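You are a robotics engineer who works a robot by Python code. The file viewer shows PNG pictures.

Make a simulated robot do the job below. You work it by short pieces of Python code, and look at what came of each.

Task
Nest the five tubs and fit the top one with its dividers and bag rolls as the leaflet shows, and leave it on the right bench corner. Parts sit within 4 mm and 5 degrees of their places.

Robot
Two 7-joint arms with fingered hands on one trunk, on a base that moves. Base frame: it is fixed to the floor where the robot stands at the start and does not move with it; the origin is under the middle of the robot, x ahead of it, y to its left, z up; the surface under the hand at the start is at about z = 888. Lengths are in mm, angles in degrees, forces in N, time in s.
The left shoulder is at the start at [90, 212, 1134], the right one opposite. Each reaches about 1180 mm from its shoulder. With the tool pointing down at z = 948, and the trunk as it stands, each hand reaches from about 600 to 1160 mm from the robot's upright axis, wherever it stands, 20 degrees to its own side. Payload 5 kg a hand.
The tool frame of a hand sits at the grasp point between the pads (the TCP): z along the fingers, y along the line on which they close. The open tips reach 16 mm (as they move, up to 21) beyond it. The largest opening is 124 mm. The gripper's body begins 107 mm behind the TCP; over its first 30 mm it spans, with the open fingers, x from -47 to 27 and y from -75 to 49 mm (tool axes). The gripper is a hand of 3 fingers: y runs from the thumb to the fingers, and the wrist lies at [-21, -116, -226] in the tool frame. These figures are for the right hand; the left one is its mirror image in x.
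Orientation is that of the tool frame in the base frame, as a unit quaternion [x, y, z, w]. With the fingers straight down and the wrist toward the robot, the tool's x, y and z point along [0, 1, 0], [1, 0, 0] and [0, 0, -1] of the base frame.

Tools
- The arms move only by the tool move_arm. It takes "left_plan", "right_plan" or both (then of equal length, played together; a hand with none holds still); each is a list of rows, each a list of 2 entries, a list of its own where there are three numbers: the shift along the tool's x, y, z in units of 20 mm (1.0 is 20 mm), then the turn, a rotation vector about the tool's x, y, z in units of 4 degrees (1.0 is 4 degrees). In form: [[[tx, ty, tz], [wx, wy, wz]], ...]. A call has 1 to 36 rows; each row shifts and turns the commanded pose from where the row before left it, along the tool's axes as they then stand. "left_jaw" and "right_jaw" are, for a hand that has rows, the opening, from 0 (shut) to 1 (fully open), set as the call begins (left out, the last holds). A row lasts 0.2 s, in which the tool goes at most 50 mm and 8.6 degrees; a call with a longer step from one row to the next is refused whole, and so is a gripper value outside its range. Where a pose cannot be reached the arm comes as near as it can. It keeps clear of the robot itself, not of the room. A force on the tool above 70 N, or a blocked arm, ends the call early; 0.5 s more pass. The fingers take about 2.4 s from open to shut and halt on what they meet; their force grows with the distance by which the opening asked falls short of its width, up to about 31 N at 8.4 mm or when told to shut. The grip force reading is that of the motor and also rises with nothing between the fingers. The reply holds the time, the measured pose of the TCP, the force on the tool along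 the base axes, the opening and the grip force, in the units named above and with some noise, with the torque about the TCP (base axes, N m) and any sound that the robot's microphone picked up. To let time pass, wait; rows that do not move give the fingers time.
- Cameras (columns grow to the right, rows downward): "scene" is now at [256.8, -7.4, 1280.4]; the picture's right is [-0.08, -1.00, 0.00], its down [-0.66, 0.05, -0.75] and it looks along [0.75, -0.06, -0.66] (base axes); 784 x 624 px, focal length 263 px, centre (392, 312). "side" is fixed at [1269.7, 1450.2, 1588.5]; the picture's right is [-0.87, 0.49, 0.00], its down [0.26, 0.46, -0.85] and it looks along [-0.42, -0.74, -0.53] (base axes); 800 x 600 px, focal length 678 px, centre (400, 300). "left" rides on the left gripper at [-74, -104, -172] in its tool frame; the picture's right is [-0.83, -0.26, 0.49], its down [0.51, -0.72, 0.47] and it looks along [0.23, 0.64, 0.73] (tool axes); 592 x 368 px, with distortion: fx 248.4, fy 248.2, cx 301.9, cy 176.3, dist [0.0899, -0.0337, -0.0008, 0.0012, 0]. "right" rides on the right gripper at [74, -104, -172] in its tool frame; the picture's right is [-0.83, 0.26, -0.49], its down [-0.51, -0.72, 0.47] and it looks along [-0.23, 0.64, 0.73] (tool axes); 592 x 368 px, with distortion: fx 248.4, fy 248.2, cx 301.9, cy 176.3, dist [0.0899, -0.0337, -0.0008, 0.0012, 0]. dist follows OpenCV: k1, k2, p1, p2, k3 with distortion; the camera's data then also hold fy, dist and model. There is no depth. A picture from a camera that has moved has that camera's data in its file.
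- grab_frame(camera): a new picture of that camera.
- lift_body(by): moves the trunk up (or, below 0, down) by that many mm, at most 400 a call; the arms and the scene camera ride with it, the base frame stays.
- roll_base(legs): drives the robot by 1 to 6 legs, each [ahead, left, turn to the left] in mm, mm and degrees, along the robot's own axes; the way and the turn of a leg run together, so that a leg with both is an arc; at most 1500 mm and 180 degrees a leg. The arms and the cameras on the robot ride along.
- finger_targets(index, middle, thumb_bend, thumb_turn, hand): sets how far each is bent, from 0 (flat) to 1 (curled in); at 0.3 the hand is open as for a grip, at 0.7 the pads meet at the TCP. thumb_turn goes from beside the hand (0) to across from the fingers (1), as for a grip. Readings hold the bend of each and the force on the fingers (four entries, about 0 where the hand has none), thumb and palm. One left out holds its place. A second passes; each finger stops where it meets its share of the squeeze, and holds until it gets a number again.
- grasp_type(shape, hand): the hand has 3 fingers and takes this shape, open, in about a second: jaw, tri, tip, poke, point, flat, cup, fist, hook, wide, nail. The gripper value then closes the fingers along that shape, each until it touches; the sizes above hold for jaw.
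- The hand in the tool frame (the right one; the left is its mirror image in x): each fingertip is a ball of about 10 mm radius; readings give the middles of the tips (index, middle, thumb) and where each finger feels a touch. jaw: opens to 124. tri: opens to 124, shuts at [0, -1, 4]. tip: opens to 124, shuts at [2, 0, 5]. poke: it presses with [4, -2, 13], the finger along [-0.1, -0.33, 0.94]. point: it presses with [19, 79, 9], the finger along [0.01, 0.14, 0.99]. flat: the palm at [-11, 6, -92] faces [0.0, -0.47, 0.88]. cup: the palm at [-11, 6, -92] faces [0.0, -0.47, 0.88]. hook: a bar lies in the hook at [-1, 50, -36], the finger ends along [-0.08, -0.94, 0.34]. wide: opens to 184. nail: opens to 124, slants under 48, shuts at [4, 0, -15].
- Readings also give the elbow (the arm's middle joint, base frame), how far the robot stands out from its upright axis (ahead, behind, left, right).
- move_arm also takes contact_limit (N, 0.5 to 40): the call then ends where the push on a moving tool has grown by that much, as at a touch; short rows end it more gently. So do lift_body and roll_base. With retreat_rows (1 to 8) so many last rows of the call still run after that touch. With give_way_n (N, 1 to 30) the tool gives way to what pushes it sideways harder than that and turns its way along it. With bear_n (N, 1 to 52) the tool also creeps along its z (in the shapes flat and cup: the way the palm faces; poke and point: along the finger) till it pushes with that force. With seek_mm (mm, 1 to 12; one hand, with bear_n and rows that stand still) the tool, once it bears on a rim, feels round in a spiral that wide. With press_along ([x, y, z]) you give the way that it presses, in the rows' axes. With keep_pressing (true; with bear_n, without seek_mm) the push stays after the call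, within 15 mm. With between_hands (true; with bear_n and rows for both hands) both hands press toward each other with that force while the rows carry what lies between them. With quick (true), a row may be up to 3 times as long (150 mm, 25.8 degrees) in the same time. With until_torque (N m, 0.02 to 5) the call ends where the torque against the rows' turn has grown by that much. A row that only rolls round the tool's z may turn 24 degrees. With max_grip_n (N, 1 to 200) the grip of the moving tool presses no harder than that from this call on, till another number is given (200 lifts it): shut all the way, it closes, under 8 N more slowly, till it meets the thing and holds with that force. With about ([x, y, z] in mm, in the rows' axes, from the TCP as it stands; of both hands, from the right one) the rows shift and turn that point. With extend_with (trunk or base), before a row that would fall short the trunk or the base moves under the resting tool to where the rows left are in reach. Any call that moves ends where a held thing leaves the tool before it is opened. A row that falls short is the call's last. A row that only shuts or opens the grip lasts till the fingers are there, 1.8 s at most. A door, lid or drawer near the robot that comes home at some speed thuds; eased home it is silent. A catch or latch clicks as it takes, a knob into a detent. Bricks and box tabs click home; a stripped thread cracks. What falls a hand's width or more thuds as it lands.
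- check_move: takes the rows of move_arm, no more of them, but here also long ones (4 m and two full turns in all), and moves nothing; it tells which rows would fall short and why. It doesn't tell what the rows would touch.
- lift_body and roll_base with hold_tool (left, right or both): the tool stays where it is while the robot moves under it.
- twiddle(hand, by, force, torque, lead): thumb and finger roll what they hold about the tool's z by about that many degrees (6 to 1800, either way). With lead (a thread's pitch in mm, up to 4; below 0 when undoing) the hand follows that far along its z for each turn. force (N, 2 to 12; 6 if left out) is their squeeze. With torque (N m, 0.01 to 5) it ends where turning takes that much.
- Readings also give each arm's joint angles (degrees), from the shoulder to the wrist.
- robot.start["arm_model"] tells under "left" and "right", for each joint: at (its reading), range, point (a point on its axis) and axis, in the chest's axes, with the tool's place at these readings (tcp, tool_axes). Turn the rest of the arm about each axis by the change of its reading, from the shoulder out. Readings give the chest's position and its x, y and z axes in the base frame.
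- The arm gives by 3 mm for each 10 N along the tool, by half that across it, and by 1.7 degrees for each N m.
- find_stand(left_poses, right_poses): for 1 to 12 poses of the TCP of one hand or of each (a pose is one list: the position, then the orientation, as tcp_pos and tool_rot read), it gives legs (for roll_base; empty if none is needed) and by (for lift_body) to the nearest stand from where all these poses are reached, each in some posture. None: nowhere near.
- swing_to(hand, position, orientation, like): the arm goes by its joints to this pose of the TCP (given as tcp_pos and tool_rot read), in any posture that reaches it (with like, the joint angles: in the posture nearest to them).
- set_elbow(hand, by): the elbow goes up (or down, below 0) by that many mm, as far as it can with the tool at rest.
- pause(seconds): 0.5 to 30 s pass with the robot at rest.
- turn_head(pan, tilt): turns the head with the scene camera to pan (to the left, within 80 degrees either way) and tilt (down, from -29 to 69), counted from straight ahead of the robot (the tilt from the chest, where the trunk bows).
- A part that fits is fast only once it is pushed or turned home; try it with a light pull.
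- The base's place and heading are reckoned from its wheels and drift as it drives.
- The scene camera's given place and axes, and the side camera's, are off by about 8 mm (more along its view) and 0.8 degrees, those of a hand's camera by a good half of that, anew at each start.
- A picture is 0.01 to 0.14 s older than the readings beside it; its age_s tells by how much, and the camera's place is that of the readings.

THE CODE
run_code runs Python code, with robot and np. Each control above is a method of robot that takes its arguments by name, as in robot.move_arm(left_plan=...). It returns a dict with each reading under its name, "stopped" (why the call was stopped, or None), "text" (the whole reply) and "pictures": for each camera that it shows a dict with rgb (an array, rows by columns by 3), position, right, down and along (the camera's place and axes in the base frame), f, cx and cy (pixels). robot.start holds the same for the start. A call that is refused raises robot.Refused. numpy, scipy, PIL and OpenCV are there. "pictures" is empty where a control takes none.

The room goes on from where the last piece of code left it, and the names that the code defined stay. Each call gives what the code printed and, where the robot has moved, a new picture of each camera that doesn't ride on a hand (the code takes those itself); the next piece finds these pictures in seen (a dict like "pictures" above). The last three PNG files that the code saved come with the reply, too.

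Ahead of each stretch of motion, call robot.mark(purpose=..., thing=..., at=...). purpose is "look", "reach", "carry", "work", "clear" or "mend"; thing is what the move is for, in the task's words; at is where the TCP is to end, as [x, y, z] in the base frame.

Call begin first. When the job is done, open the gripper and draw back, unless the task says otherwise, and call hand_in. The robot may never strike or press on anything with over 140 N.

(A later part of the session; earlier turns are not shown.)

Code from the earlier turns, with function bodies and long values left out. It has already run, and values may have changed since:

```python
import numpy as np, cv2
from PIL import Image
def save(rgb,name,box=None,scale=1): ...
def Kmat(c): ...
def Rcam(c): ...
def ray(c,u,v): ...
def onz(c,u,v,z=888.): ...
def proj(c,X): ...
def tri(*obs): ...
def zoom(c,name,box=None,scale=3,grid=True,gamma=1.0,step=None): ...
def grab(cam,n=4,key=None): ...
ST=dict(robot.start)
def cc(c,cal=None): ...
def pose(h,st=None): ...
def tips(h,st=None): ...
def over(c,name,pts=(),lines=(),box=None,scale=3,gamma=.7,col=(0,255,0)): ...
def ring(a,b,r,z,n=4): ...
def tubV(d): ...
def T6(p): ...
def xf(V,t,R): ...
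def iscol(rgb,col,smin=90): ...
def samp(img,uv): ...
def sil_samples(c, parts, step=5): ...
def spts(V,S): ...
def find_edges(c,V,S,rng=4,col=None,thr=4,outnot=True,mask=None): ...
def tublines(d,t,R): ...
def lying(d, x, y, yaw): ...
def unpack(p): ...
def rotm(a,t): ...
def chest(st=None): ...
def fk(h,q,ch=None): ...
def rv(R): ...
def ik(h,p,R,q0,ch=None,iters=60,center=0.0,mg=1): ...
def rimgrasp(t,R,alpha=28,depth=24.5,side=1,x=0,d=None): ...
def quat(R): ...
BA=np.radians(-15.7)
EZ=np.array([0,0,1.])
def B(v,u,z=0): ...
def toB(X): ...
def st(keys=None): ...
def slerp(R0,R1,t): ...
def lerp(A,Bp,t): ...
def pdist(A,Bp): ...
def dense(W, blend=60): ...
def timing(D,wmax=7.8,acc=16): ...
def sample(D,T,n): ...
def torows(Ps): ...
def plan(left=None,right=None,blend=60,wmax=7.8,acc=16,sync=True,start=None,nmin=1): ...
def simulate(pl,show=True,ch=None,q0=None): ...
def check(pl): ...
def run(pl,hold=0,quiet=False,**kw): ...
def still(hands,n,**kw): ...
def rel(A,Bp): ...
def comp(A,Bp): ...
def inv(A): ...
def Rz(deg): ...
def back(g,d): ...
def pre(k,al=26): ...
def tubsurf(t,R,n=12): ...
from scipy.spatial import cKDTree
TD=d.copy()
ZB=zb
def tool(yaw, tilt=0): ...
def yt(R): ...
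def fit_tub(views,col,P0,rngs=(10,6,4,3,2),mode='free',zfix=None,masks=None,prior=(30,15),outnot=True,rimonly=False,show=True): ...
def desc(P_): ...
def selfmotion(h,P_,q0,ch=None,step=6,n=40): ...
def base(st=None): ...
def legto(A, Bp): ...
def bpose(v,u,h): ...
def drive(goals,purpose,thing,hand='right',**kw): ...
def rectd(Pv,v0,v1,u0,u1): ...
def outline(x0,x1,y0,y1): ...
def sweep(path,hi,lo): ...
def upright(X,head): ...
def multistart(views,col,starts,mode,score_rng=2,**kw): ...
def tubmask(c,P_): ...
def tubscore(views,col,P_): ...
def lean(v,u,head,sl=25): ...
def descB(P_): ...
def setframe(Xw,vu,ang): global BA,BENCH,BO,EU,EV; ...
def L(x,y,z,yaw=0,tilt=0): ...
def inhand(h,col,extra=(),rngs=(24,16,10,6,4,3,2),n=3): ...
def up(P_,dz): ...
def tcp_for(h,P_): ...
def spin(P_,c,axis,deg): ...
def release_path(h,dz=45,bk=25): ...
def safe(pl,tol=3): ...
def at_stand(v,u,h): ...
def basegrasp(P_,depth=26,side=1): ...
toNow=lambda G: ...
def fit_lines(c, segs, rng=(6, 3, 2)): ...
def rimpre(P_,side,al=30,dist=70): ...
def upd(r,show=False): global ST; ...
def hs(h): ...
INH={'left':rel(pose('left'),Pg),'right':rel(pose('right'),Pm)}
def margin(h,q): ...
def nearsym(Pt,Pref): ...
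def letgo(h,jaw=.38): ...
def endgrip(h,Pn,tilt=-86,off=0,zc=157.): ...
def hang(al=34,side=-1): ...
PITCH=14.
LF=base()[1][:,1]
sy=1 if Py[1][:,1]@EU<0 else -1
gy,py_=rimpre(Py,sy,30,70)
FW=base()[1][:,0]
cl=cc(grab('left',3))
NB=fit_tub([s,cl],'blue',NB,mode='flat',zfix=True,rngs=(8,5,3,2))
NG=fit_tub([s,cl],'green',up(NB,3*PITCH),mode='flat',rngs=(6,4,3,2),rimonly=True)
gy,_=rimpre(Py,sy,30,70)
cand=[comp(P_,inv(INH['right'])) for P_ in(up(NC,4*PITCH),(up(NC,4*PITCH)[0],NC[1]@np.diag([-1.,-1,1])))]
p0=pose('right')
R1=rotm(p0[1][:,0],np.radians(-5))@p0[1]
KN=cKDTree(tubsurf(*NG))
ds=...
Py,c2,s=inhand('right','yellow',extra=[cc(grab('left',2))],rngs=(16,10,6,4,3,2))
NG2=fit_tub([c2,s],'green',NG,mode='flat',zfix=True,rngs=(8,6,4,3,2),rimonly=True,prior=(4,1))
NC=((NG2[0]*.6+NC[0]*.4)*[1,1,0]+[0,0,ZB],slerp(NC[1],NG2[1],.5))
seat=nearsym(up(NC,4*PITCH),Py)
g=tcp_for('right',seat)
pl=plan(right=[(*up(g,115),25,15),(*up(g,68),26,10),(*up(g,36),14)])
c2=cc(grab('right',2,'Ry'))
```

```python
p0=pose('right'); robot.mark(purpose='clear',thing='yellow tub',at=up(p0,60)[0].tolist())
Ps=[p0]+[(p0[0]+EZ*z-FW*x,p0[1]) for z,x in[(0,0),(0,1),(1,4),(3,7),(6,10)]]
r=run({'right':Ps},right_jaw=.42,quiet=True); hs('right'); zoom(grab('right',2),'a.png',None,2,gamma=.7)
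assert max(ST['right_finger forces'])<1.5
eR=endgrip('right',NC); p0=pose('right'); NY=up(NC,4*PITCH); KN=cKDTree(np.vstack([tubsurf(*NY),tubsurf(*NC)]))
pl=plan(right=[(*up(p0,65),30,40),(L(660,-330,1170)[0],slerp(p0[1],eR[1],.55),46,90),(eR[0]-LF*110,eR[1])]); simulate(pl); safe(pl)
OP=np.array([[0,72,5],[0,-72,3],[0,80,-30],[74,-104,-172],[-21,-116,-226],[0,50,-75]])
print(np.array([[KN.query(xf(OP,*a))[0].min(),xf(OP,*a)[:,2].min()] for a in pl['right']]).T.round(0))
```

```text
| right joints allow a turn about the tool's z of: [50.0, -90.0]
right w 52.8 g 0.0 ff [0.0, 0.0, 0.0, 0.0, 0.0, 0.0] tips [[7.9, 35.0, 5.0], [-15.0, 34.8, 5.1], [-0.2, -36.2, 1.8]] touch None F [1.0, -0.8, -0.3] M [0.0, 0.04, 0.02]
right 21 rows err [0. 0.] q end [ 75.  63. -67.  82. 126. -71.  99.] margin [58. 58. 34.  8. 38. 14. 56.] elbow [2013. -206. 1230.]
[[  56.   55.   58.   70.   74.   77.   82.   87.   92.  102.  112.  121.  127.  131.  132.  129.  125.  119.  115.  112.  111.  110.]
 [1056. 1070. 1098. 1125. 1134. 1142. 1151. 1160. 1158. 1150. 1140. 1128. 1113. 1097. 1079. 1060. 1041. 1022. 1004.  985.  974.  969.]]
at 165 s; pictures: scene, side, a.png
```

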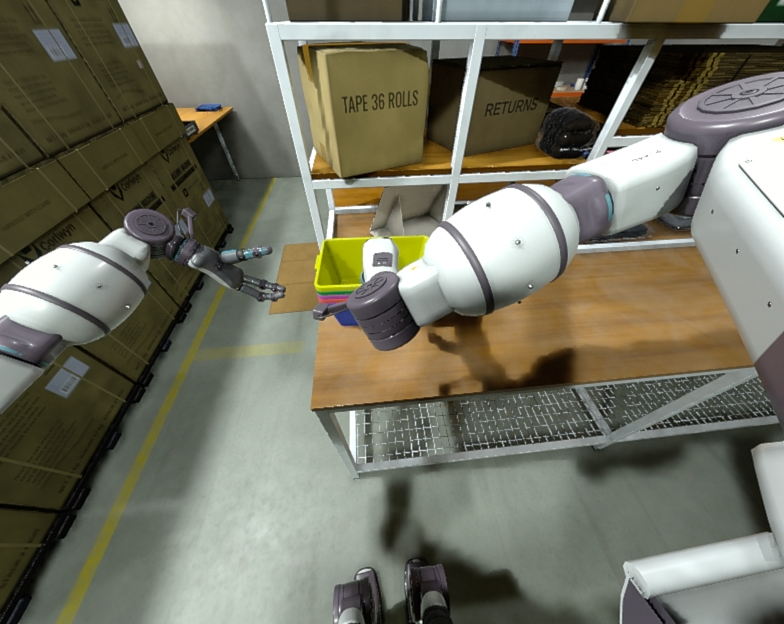

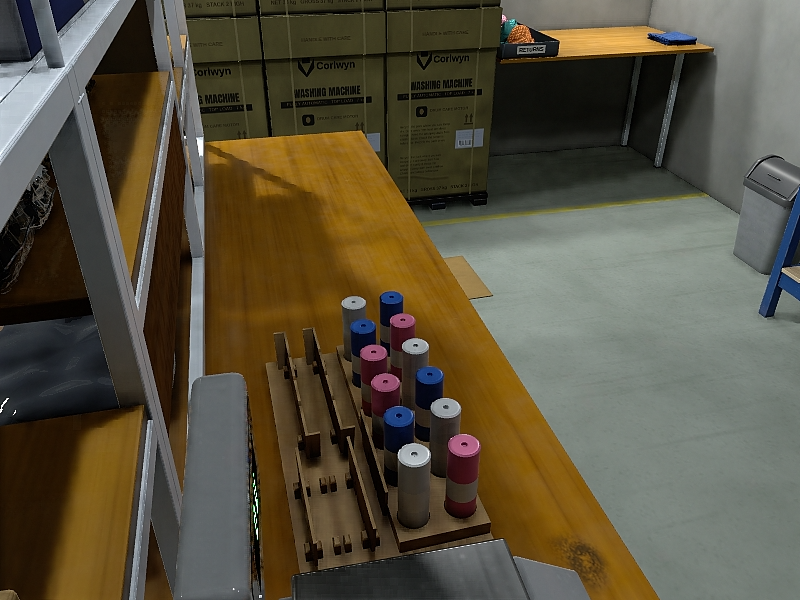

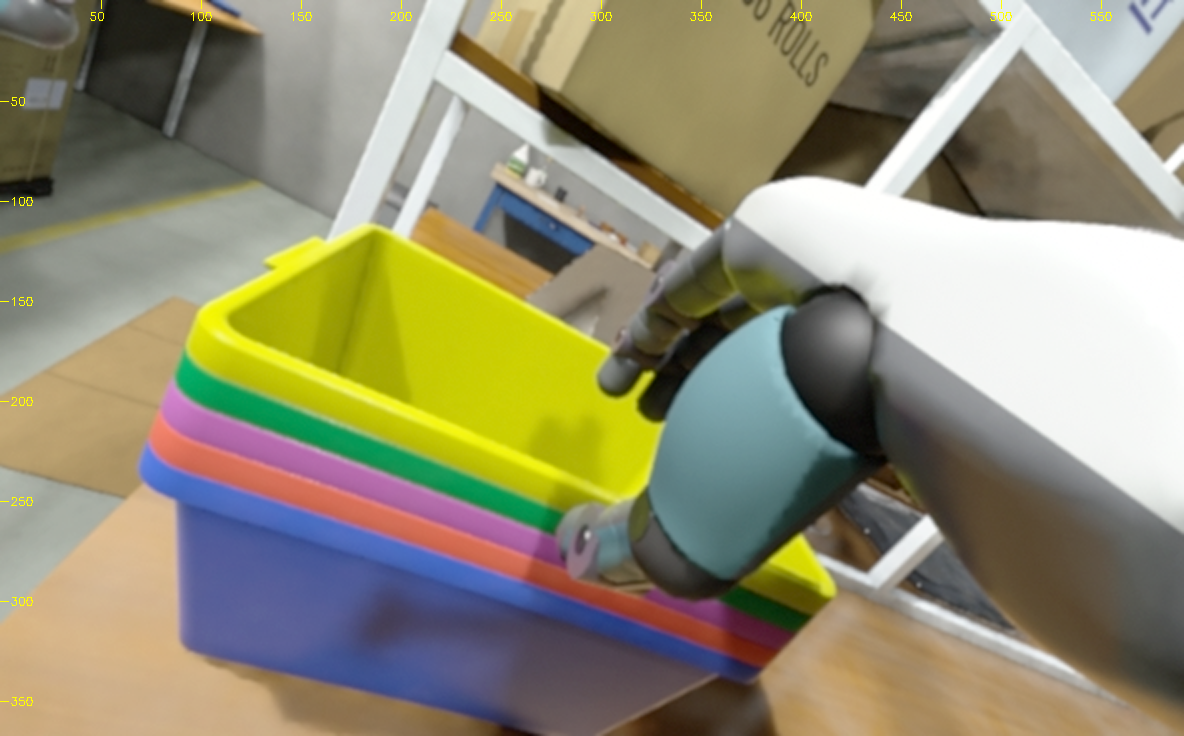

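```python
robot.mark(purpose='reach',thing='nested tubs',at=eR[0].tolist())
r=run(pl,right_jaw=.92,hold=1); st()
S20=grab('scene',5,'S20');L20=grab('left',5,'L20');R20=grab('right',5,'R20'); V=[cc(S20),cc(L20),cc(R20)]
for v in V:
    a=fit_tub([v],'blue',NC,mode='flat',zfix=True,rngs=(8,5,3,2),prior=(8,2),show=False); b=fit_tub([v],'yellow',NY,mode='flat',rngs=(8,5,3,2),rimonly=True,prior=(8,2),show=False); print(v['cam'],descB(a)[:45],descB(b)[:45])
NB=fit_tub(V,'blue',NC,mode='flat',zfix=True,rngs=(8,5,3,2)); NY=fit_tub(V,'yellow',NY,mode='flat',rngs=(8,5,3,2),rimonly=True); print(descB(NB),descB(NY))
Ls=tublines(TD,*NB)+tublines(TD,*NY)[1:3]
over(V[1],'a.png',tips('left'),lines=Ls,box=(230,100,520,368),scale=4,col=(255,255,255));over(V[2],'b.png',tips('right'),lines=Ls,box=(80,100,370,368),scale=4,col=(255,255,255))
```

```text
| right joints allow a turn about the tool's z of: [70.0, -200.0]
right off [-0.7 -0.2  0. ] ang 0.3
left: p=[1342.9, -916.4, 1046.0] F=[0.2, 0.5, 0.1] M=[0.01, 0.0, -0.01] w=117.1 g=0.1 ff=[0.0, 0.0, 0.1, 0.1, 0.1, 0.0] q=[66.4, 48.6, -47.6, 78.3, 111.0, -82.5, 103.9]
right: p=[1488.6, -396.9, 1046.3] F=[-0.8, -0.1, -0.5] M=[-0.02, 0.01, -0.01] w=115.6 g=0.1 ff=[0.0, 0.0, 0.0, 0.1, 0.0, 0.0] q=[96.1, 64.5, -97.6, 81.9, 139.8, -63.1, 92.0]
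t=169.8 base=[2116.9, -869.7, 167.0] chest=[2103.7, -866.6, 1349.0] pitch=15.0 travel=[-525.0, 39.0] out=[848.0, 260.0, 645.0, 708.0]
scene B=[1131.  186.  889.] Xhead=-92.4 Xslope=0.0  B=[1135.  184.  945.] Xhead=-92.2 Xslope=0.0 
left B=[1134.  185.  889.] Xhead=-92.0 Xslope=0.0  B=[1136.  175.  946.] Xhead=-92.1 Xslope=0.0 
right B=[1129.  188.  889.] Xhead=-93.7 Xslope=0.0  B=[1131.  188.  943.] Xhead=-92.3 Xslope=0.0 
blue n [45, 68, 47] med 0.5 dx [ 2.2 -0.7  0.   0.   0.   0.7]
yellow n [99, 95, 57] med 1.08 dx [ 3.7 -1.  -2.4  0.   0.   0.7]
B=[1132.  185.  889.] Xhead=-91.4 Xslope=0.0 Yslope=0.0 v 1027..1238 u 30..340 z 889..1024 B=[1134.  185.  943.] Xhead=-91.5 Xslope=0.0 Yslope=0.0 v 1028..1240 u 30..340 z 943..1077
at 170 s; pictures: scene, side, a.png, b.png
```

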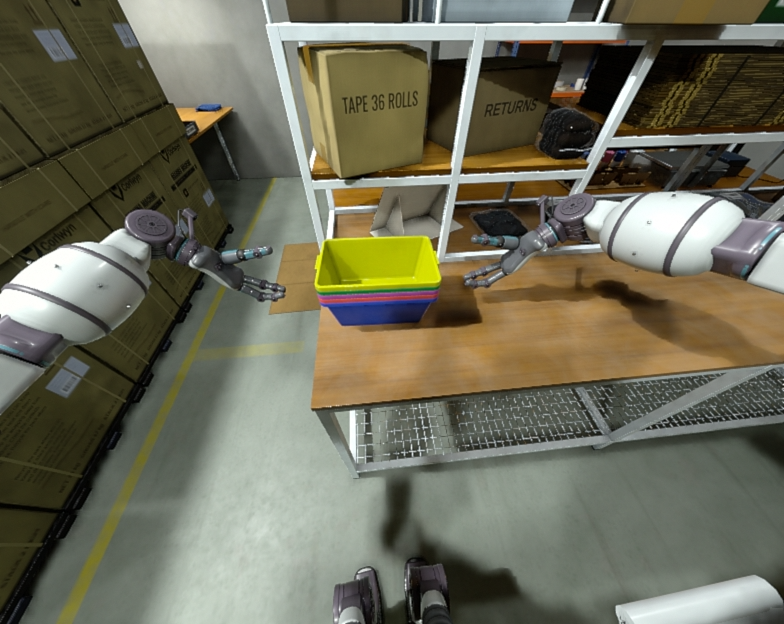

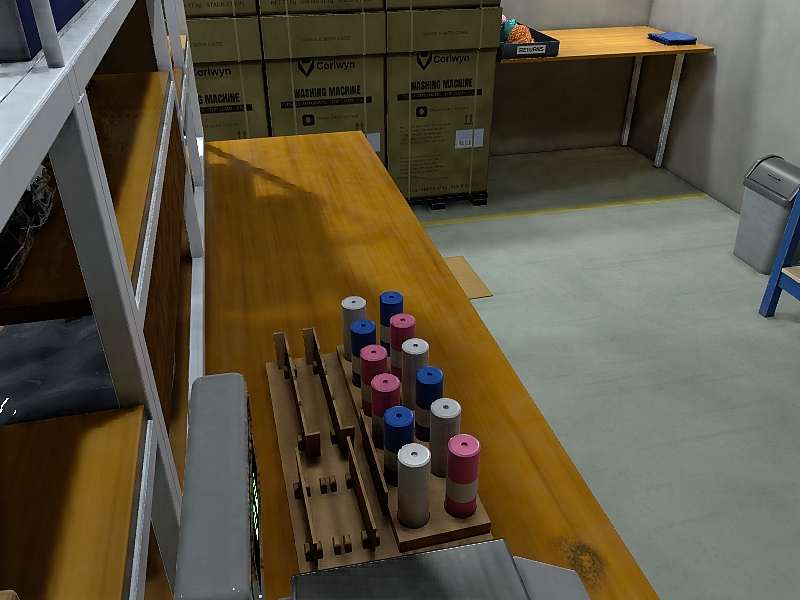

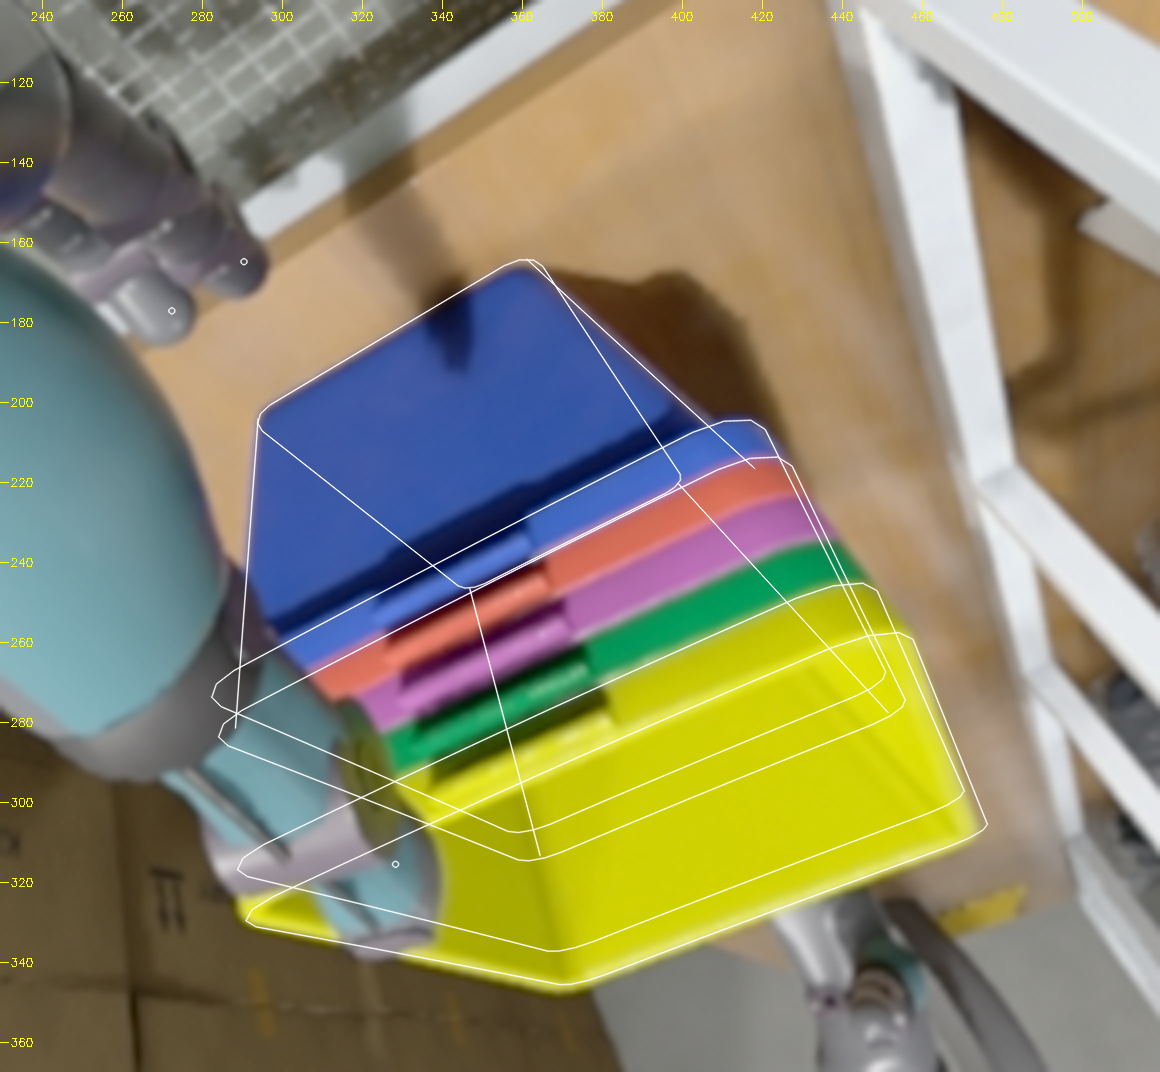

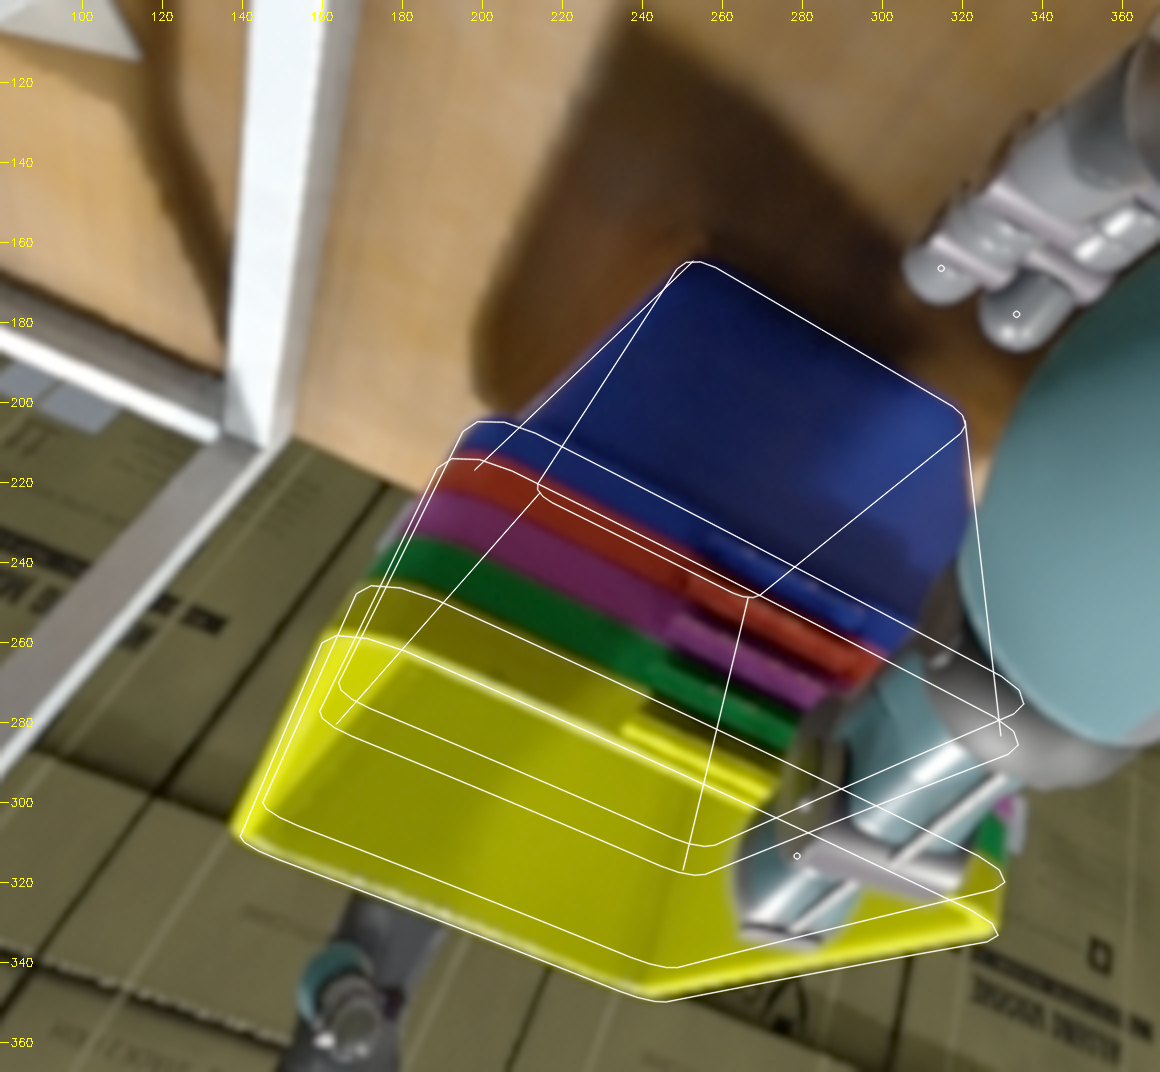

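```python
PITCH=13.7
NC=(B(1132.5,185,ZB),Rz(np.degrees(BA)-91.9))
eL=endgrip('left',NC,off=-1.5,zc=154); eR=endgrip('right',NC,off=-1.5,zc=154)
pl=plan(left=[(eL[0]+LF*30,eL[1],30,10),(*eL,10)],right=[(eR[0]-LF*30,eR[1],30,10),(*eR,10)]); safe(pl)
r=run(pl,left_jaw=.54,right_jaw=.8,hold=1); hs('left');hs('right')
for h in('left','right'): print(h,xf(tips(h),*inv(NC)).round(0).tolist())
V=[cc(grab('left',3)),cc(grab('right',3))]; Ls=tublines(TD,*NC)+tublines(TD,*up(NC,4*PITCH))[1:3]
Image.fromarray(np.vstack([over(c,None,tips(h),lines=Ls,scale=1.7,col=(255,255,255)) for c,h in zip(V,('left','right'))])).save('b.png'); zoom(grab('scene',3),'a.png',(240,190,520,350),4.5)
```

```text
| left joints allow a turn about the tool's z of: [220.0, -90.0] right joints allow a turn about the tool's z of: [90.0, -250.0]
left off [0.7 2.4 0.7] ang 0.3
right off [ 0.1 -2.5  0. ] ang 0.4
left w 98.1 g 0.0 ff [0.1, 0.6, 0.0, 0.1, 0.0, 0.0] tips [[-8.2, 58.9, 4.1], [15.8, 60.2, 5.1], [0.1, -60.3, 3.5]] touch [None, [17.2, 60.5, 16.7], None] F [0.8, -0.2, -0.6] M [0.01, 0.03, -0.01]
right w 98.1 g 0.0 ff [0.0, 0.0, 0.0, 0.0, 0.0, 0.0] tips [[7.7, 58.8, 4.8], [-16.4, 58.6, 5.0], [-0.6, -59.9, 4.0]] touch None F [-0.6, 0.1, -0.9] M [0.01, 0.0, 0.0]
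left [[151.0, -12.0, 96.0], [150.0, 12.0, 94.0], [143.0, -3.0, 215.0]]
right [[-150.0, -10.0, 95.0], [-150.0, 14.0, 95.0], [-142.0, -2.0, 213.0]]
at 172 s; pictures: scene, side, b.png, a.png
```

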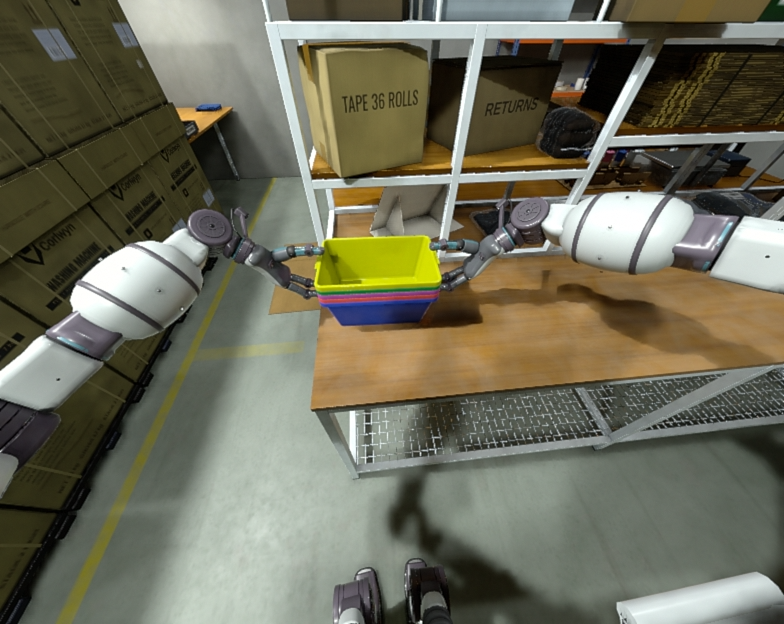

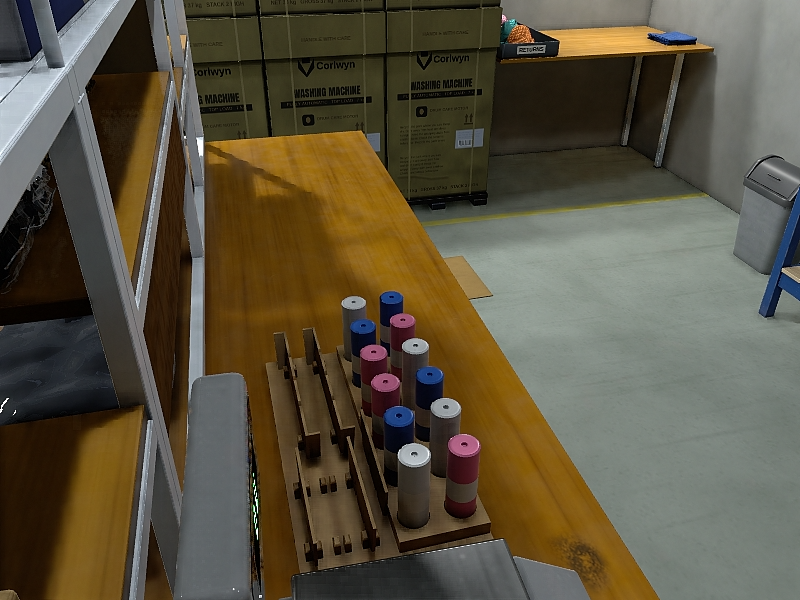

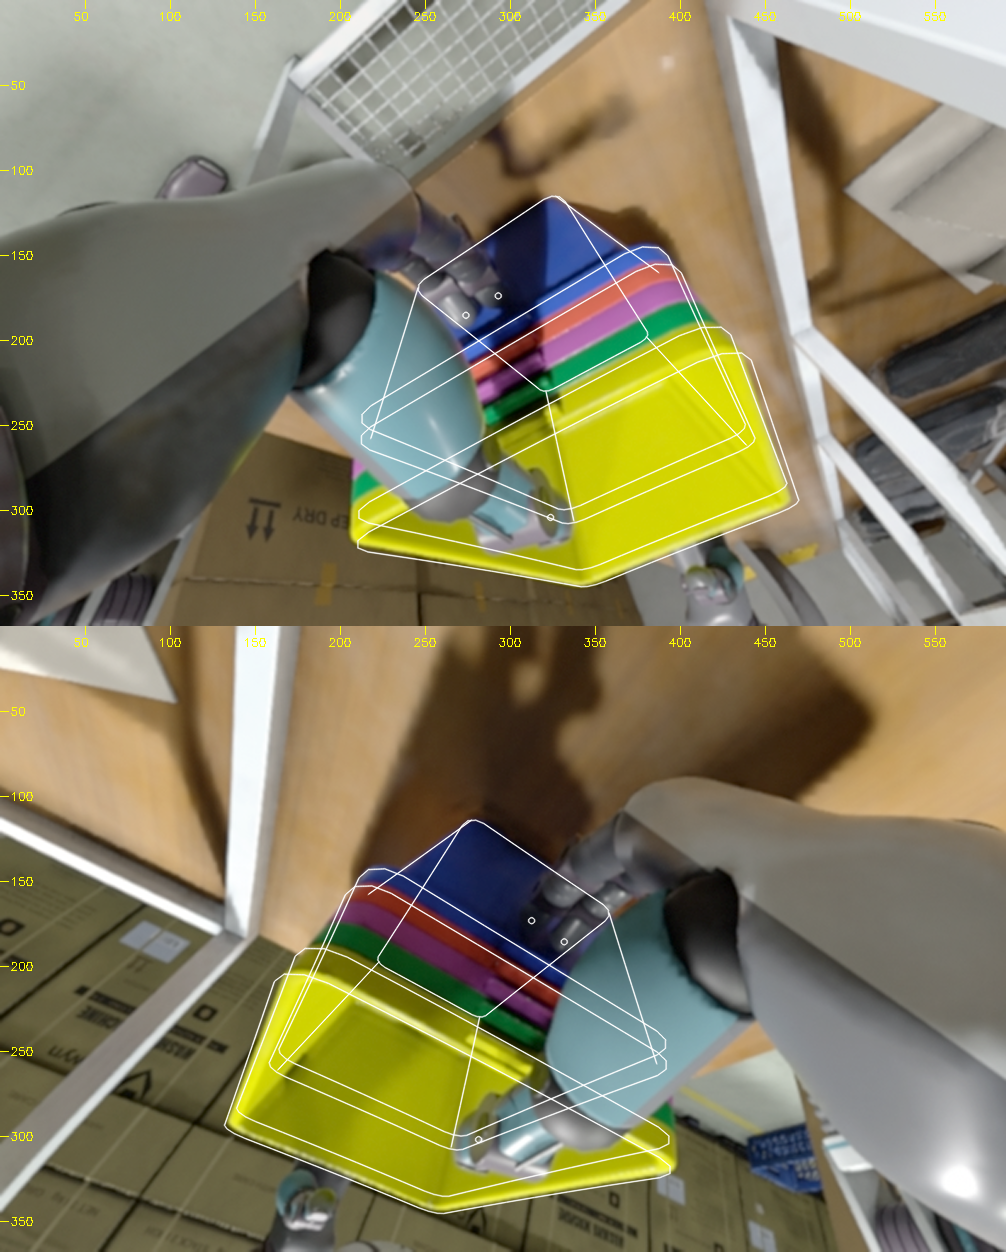

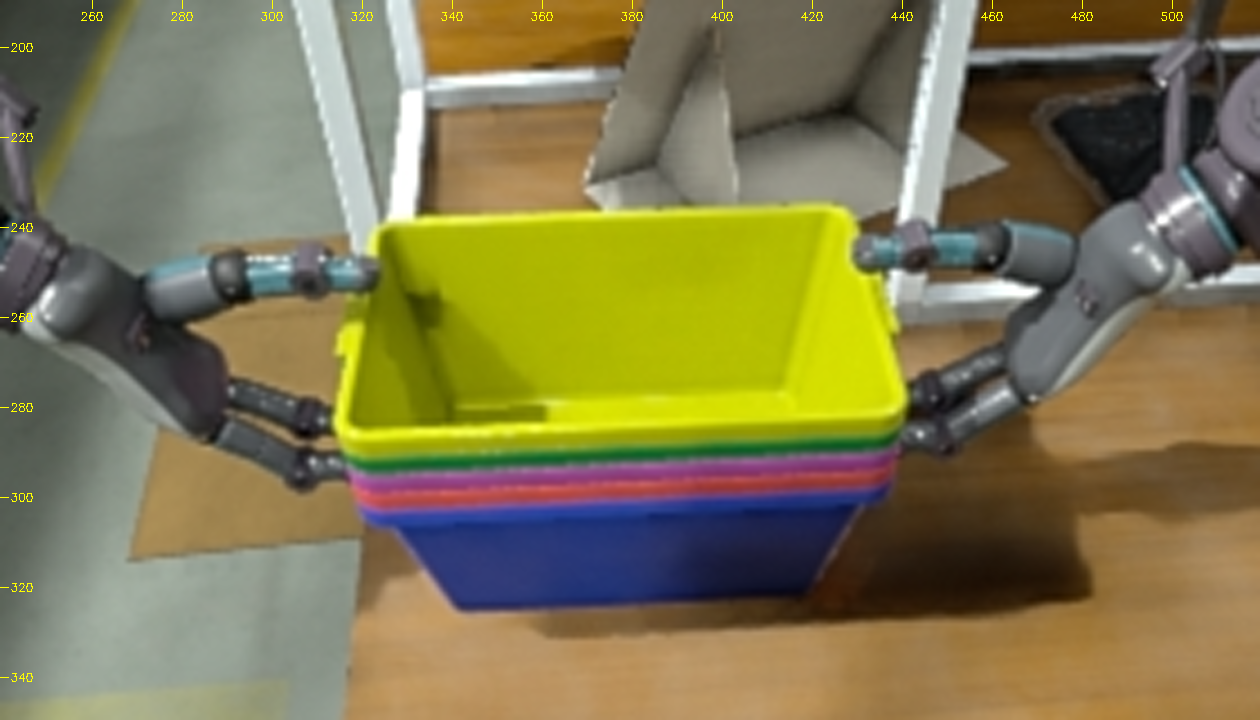

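```python
a=pose('left');b=pose('right'); a2=(a[0]+LF*1.5,a[1]); b2=(b[0]-LF*1.5,b[1])
r=run({'left':[a,lerp(a,a2,.5),a2],'right':[b,lerp(b,b2,.5),b2]},hold=6,left_jaw=0,right_jaw=0); hs('left');hs('right')
for h in('left','right'): print(h,xf(tips(h),*inv(NC)).round(0).tolist(),[xf(xf(np.array(t),*pose(h)),*inv(NC)).round(0).tolist() if t else None for t in ST.get(h+'_touch',[])])
V=[cc(grab('left',3)),cc(grab('right',3))]
Image.fromarray(np.hstack([zoom(V[0],None,(220,120,400,350),3.5,gamma=.6),zoom(V[1],None,(200,120,380,350),3.5,gamma=.6)])).save('b.png')
```

```text
| left joints allow a turn about the tool's z of: [220.0, -90.0] right joints allow a turn about the tool's z of: [90.0, -250.0]
left off [-0.8 -2.7 -1.7] ang 0.5
right off [ 0.8  3.8 -1.5] ang 0.2
left w 58.3 g 30.8 ff [19.3, 12.8, 0.0, 0.0, 28.7, 0.0] tips [[-7.9, 39.3, 4.6], [15.4, 39.6, 4.2], [0.3, -42.4, 4.0]] touch [[-8.1, 33.2, 4.7], [14.7, 35.0, 10.5], [0.4, -33.1, 4.2]] F [-1.4, -3.8, -0.5] M [-0.27, 0.0, -0.07]
right w 57.0 g 31.4 ff [19.1, 15.1, 0.0, 0.0, 28.7, 0.0] tips [[8.2, 38.7, 5.1], [-15.9, 39.2, 4.4], [0.5, -41.5, 4.2]] touch [[7.4, 33.7, 5.3], [-14.6, 33.7, 9.1], [0.4, -34.3, 3.7]] F [-0.3, 5.4, -2.4] M [0.22, -0.06, 0.06]
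left [[153.0, -11.0, 113.0], [154.0, 12.0, 113.0], [148.0, -3.0, 195.0]] [[153.0, -12.0, 120.0], [147.0, 11.0, 117.0], [148.0, -3.0, 186.0]]
right [[-154.0, -11.0, 114.0], [-155.0, 13.0, 113.0], [-149.0, -4.0, 194.0]] [[-153.0, -11.0, 119.0], [-149.0, 11.0, 118.0], [-150.0, -4.0, 186.0]]
at 179 s; pictures: scene, side, b.png
```

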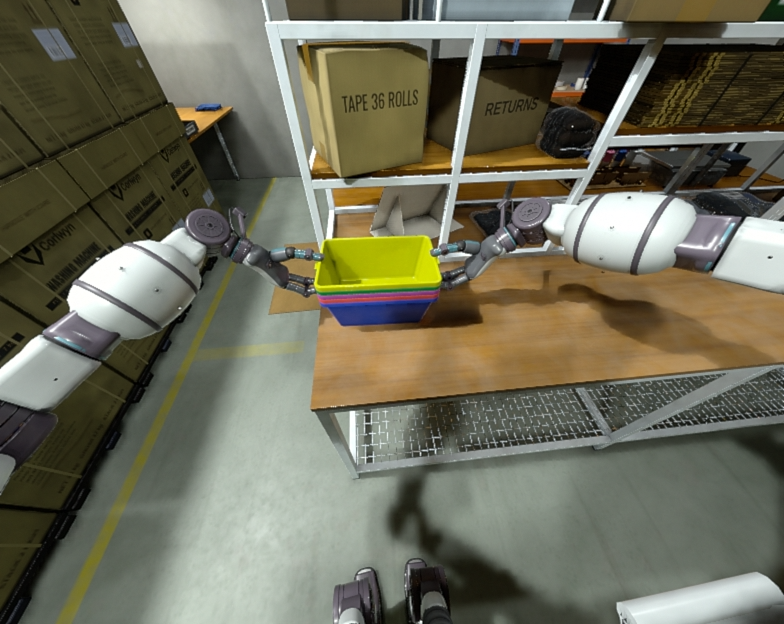

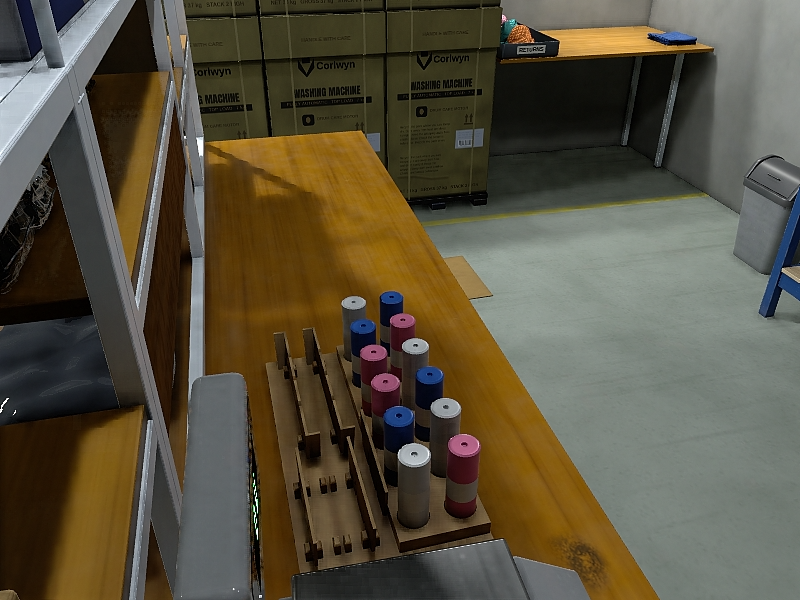

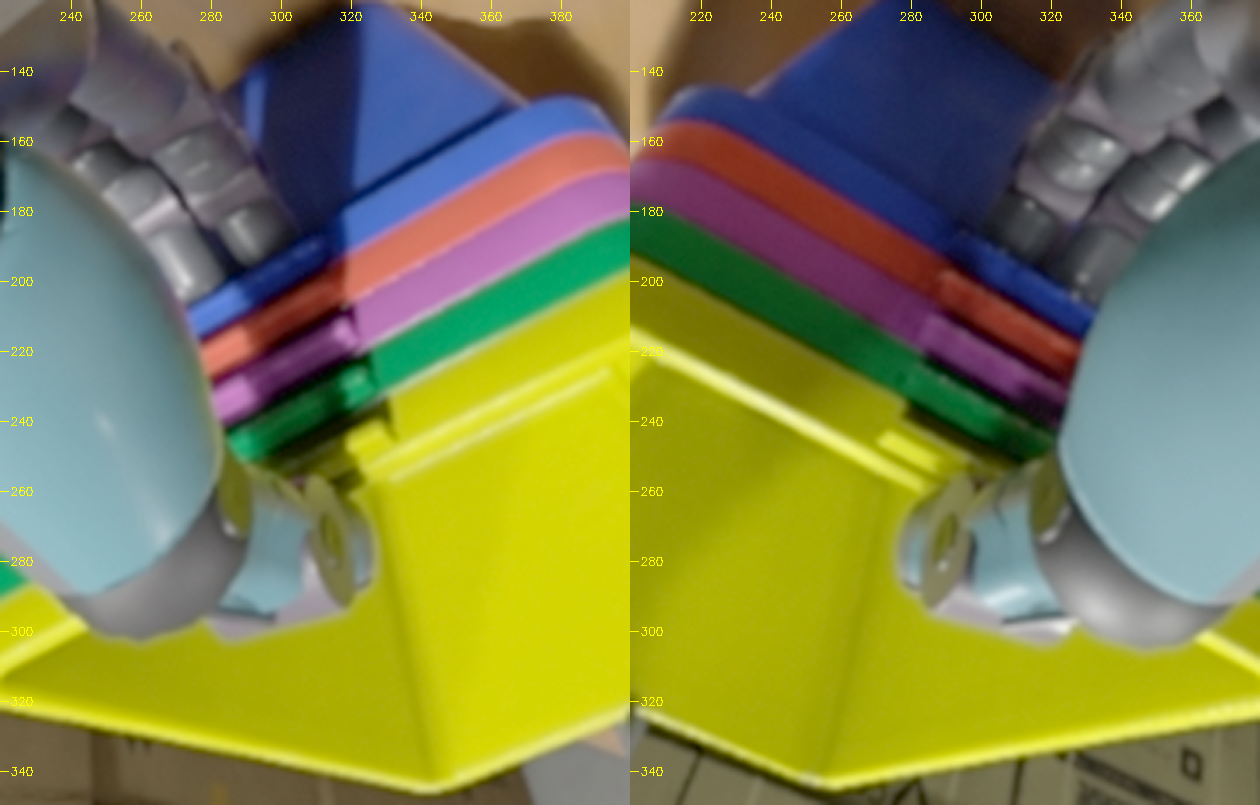

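```python
def plan2(Ws,P0,squeeze=0,**kw):
    # object waypoints -> both hands, rigidly
    D=dense([P0]+list(Ws),kw.pop('blend',60)); T=timing(D,kw.pop('wmax',4),kw.pop('acc',8)); n=int(np.ceil(T[-1])); O=sample(D,T,n); out={}
    for h in('left','right'):
        g_=rel(P0,pose(h)); Ps=[comp(o,g_) for o in O]
        out[h]=[(p_+R_[:,2]*squeeze*min(1,i/1.),R_) for i,(p_,R_) in enumerate(Ps)]
    return out
CAR=comp(base(),(np.array([610,0,985.]),Rz(90))); CAR=nearsym(CAR,NC)
pl=plan2([(*up(NC,40),12,20),(*CAR,28)],NC,squeeze=1.2); qs=simulate(pl); safe(pl)
for q in selfmotion('right',pl['right'][-1],qs['right'][-1])[::4]: print('   ',q.round(0),margin('right',q).min().round(),xf(fk('right',q)[2][[3]],*inv(base())).round(0).tolist())
GR={h:rel(NC,pose(h)) for h in('left','right')}
robot.mark(purpose='carry',thing='nested tubs',at=pl['right'][-1][0].tolist())
r=run(pl,hold=2); st(); hs('left');hs('right')
V=[cc(grab('left',3)),cc(grab('right',3))]
Image.fromarray(np.hstack([zoom(V[0],None,(220,120,400,350),3.5,gamma=.6),zoom(V[1],None,(200,120,380,350),3.5,gamma=.6)])).save('b.png')
```

```text
left 10 rows err [0. 0.] q end [ 64.  63. -47. 111. 113. -69. 126.] margin [101.  66.  97.  33.  51.  39.  46.] elbow [ 1748. -1424.  1199.]
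right 10 rows err [0. 0.] q end [ 84.  67. -73. 110. 122. -60. 121.] margin [75. 80. 53. 34. 31. 55. 51.] elbow [2027. -191. 1272.]
    [ 141.   57. -146.  110.  160.  -41.   91.] 1.0 [[277.0, -603.0, 1478.0]]
    [ 131.   62. -132.  110.  147.  -45.  102.] 15.0 [[265.0, -624.0, 1427.0]]
    [ 119.   66. -116.  110.  138.  -49.  109.] 26.0 [[255.0, -637.0, 1379.0]]
    [106.  68. -99. 110. 131. -53. 115.] 33.0 [[248.0, -642.0, 1336.0]]
    [ 92.  68. -82. 110. 125. -58. 119.] 34.0 [[243.0, -642.0, 1294.0]]
    [ 74.  65. -60. 110. 117. -64. 123.] 34.0 [[238.0, -635.0, 1237.0]]
    [ 61.  61. -43. 110. 111. -72. 127.] 34.0 [[235.0, -618.0, 1182.0]]
    [ 51.  53. -27. 110. 104. -81. 130.] 34.0 [[236.0, -585.0, 1115.0]]
    [ 45.  42. -14. 110.  96. -94. 132.] 21.0 [[244.0, -526.0, 1044.0]]
    [  43.   29.   -2.  110.   87. -108.  133.] 7.0 [[260.0, -444.0, 986.0]]
| left joints allow a turn about the tool's z of: [290.0, -80.0] right joints allow a turn about the tool's z of: [80.0, -290.0]
left off [-1.4 -2.5 -0.9] ang 0.5
right off [ 0.2 -0.4  0.9] ang 0.5
left: p=[1483.3, -883.9, 1137.0] F=[-1.5, -7.3, -5.7] M=[-0.25, 0.05, -0.1] w=57.6 g=31.2 ff=[23.0, 15.1, 0.0, 0.0, 27.9, 0.0] q=[61.2, 61.2, -43.3, 110.5, 111.0, -71.3, 127.2]
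right: p=[1554.4, -581.2, 1138.3] F=[1.3, 7.6, -6.3] M=[0.37, -0.07, 0.09] w=57.0 g=31.1 ff=[22.1, 17.4, 0.1, 0.0, 27.3, 0.0] q=[107.4, 67.4, -101.3, 110.4, 130.9, -52.7, 114.4]
t=183.4 base=[2116.9, -869.6, 167.0] chest=[2101.9, -866.9, 1346.1] pitch=15.3 travel=[-525.0, 39.0] out=[706.0, 260.0, 714.0, 725.0]
left w 57.6 g 31.2 ff [23.0, 15.1, 0.0, 0.0, 27.9, 0.0] tips [[-7.6, 40.1, 5.0], [16.5, 40.9, 5.0], [0.5, -41.4, 4.1]] touch [[-8.2, 34.8, 4.9], [15.7, 35.2, 8.9], [-0.3, -34.0, 3.9]] F [-1.5, -7.3, -5.7] M [-0.25, 0.05, -0.1]
right w 57.0 g 31.1 ff [22.1, 17.4, 0.1, 0.0, 27.3, 0.0] tips [[8.2, 38.7, 5.1], [-16.4, 40.7, 3.2], [0.0, -41.4, 2.6]] touch [[8.0, 33.6, 5.4], [-14.5, 34.6, 9.6], [0.4, -34.1, 3.8]] F [1.3, 7.6, -6.3] M [0.37, -0.07, 0.09]
at 184 s; pictures: scene, side, b.png
```

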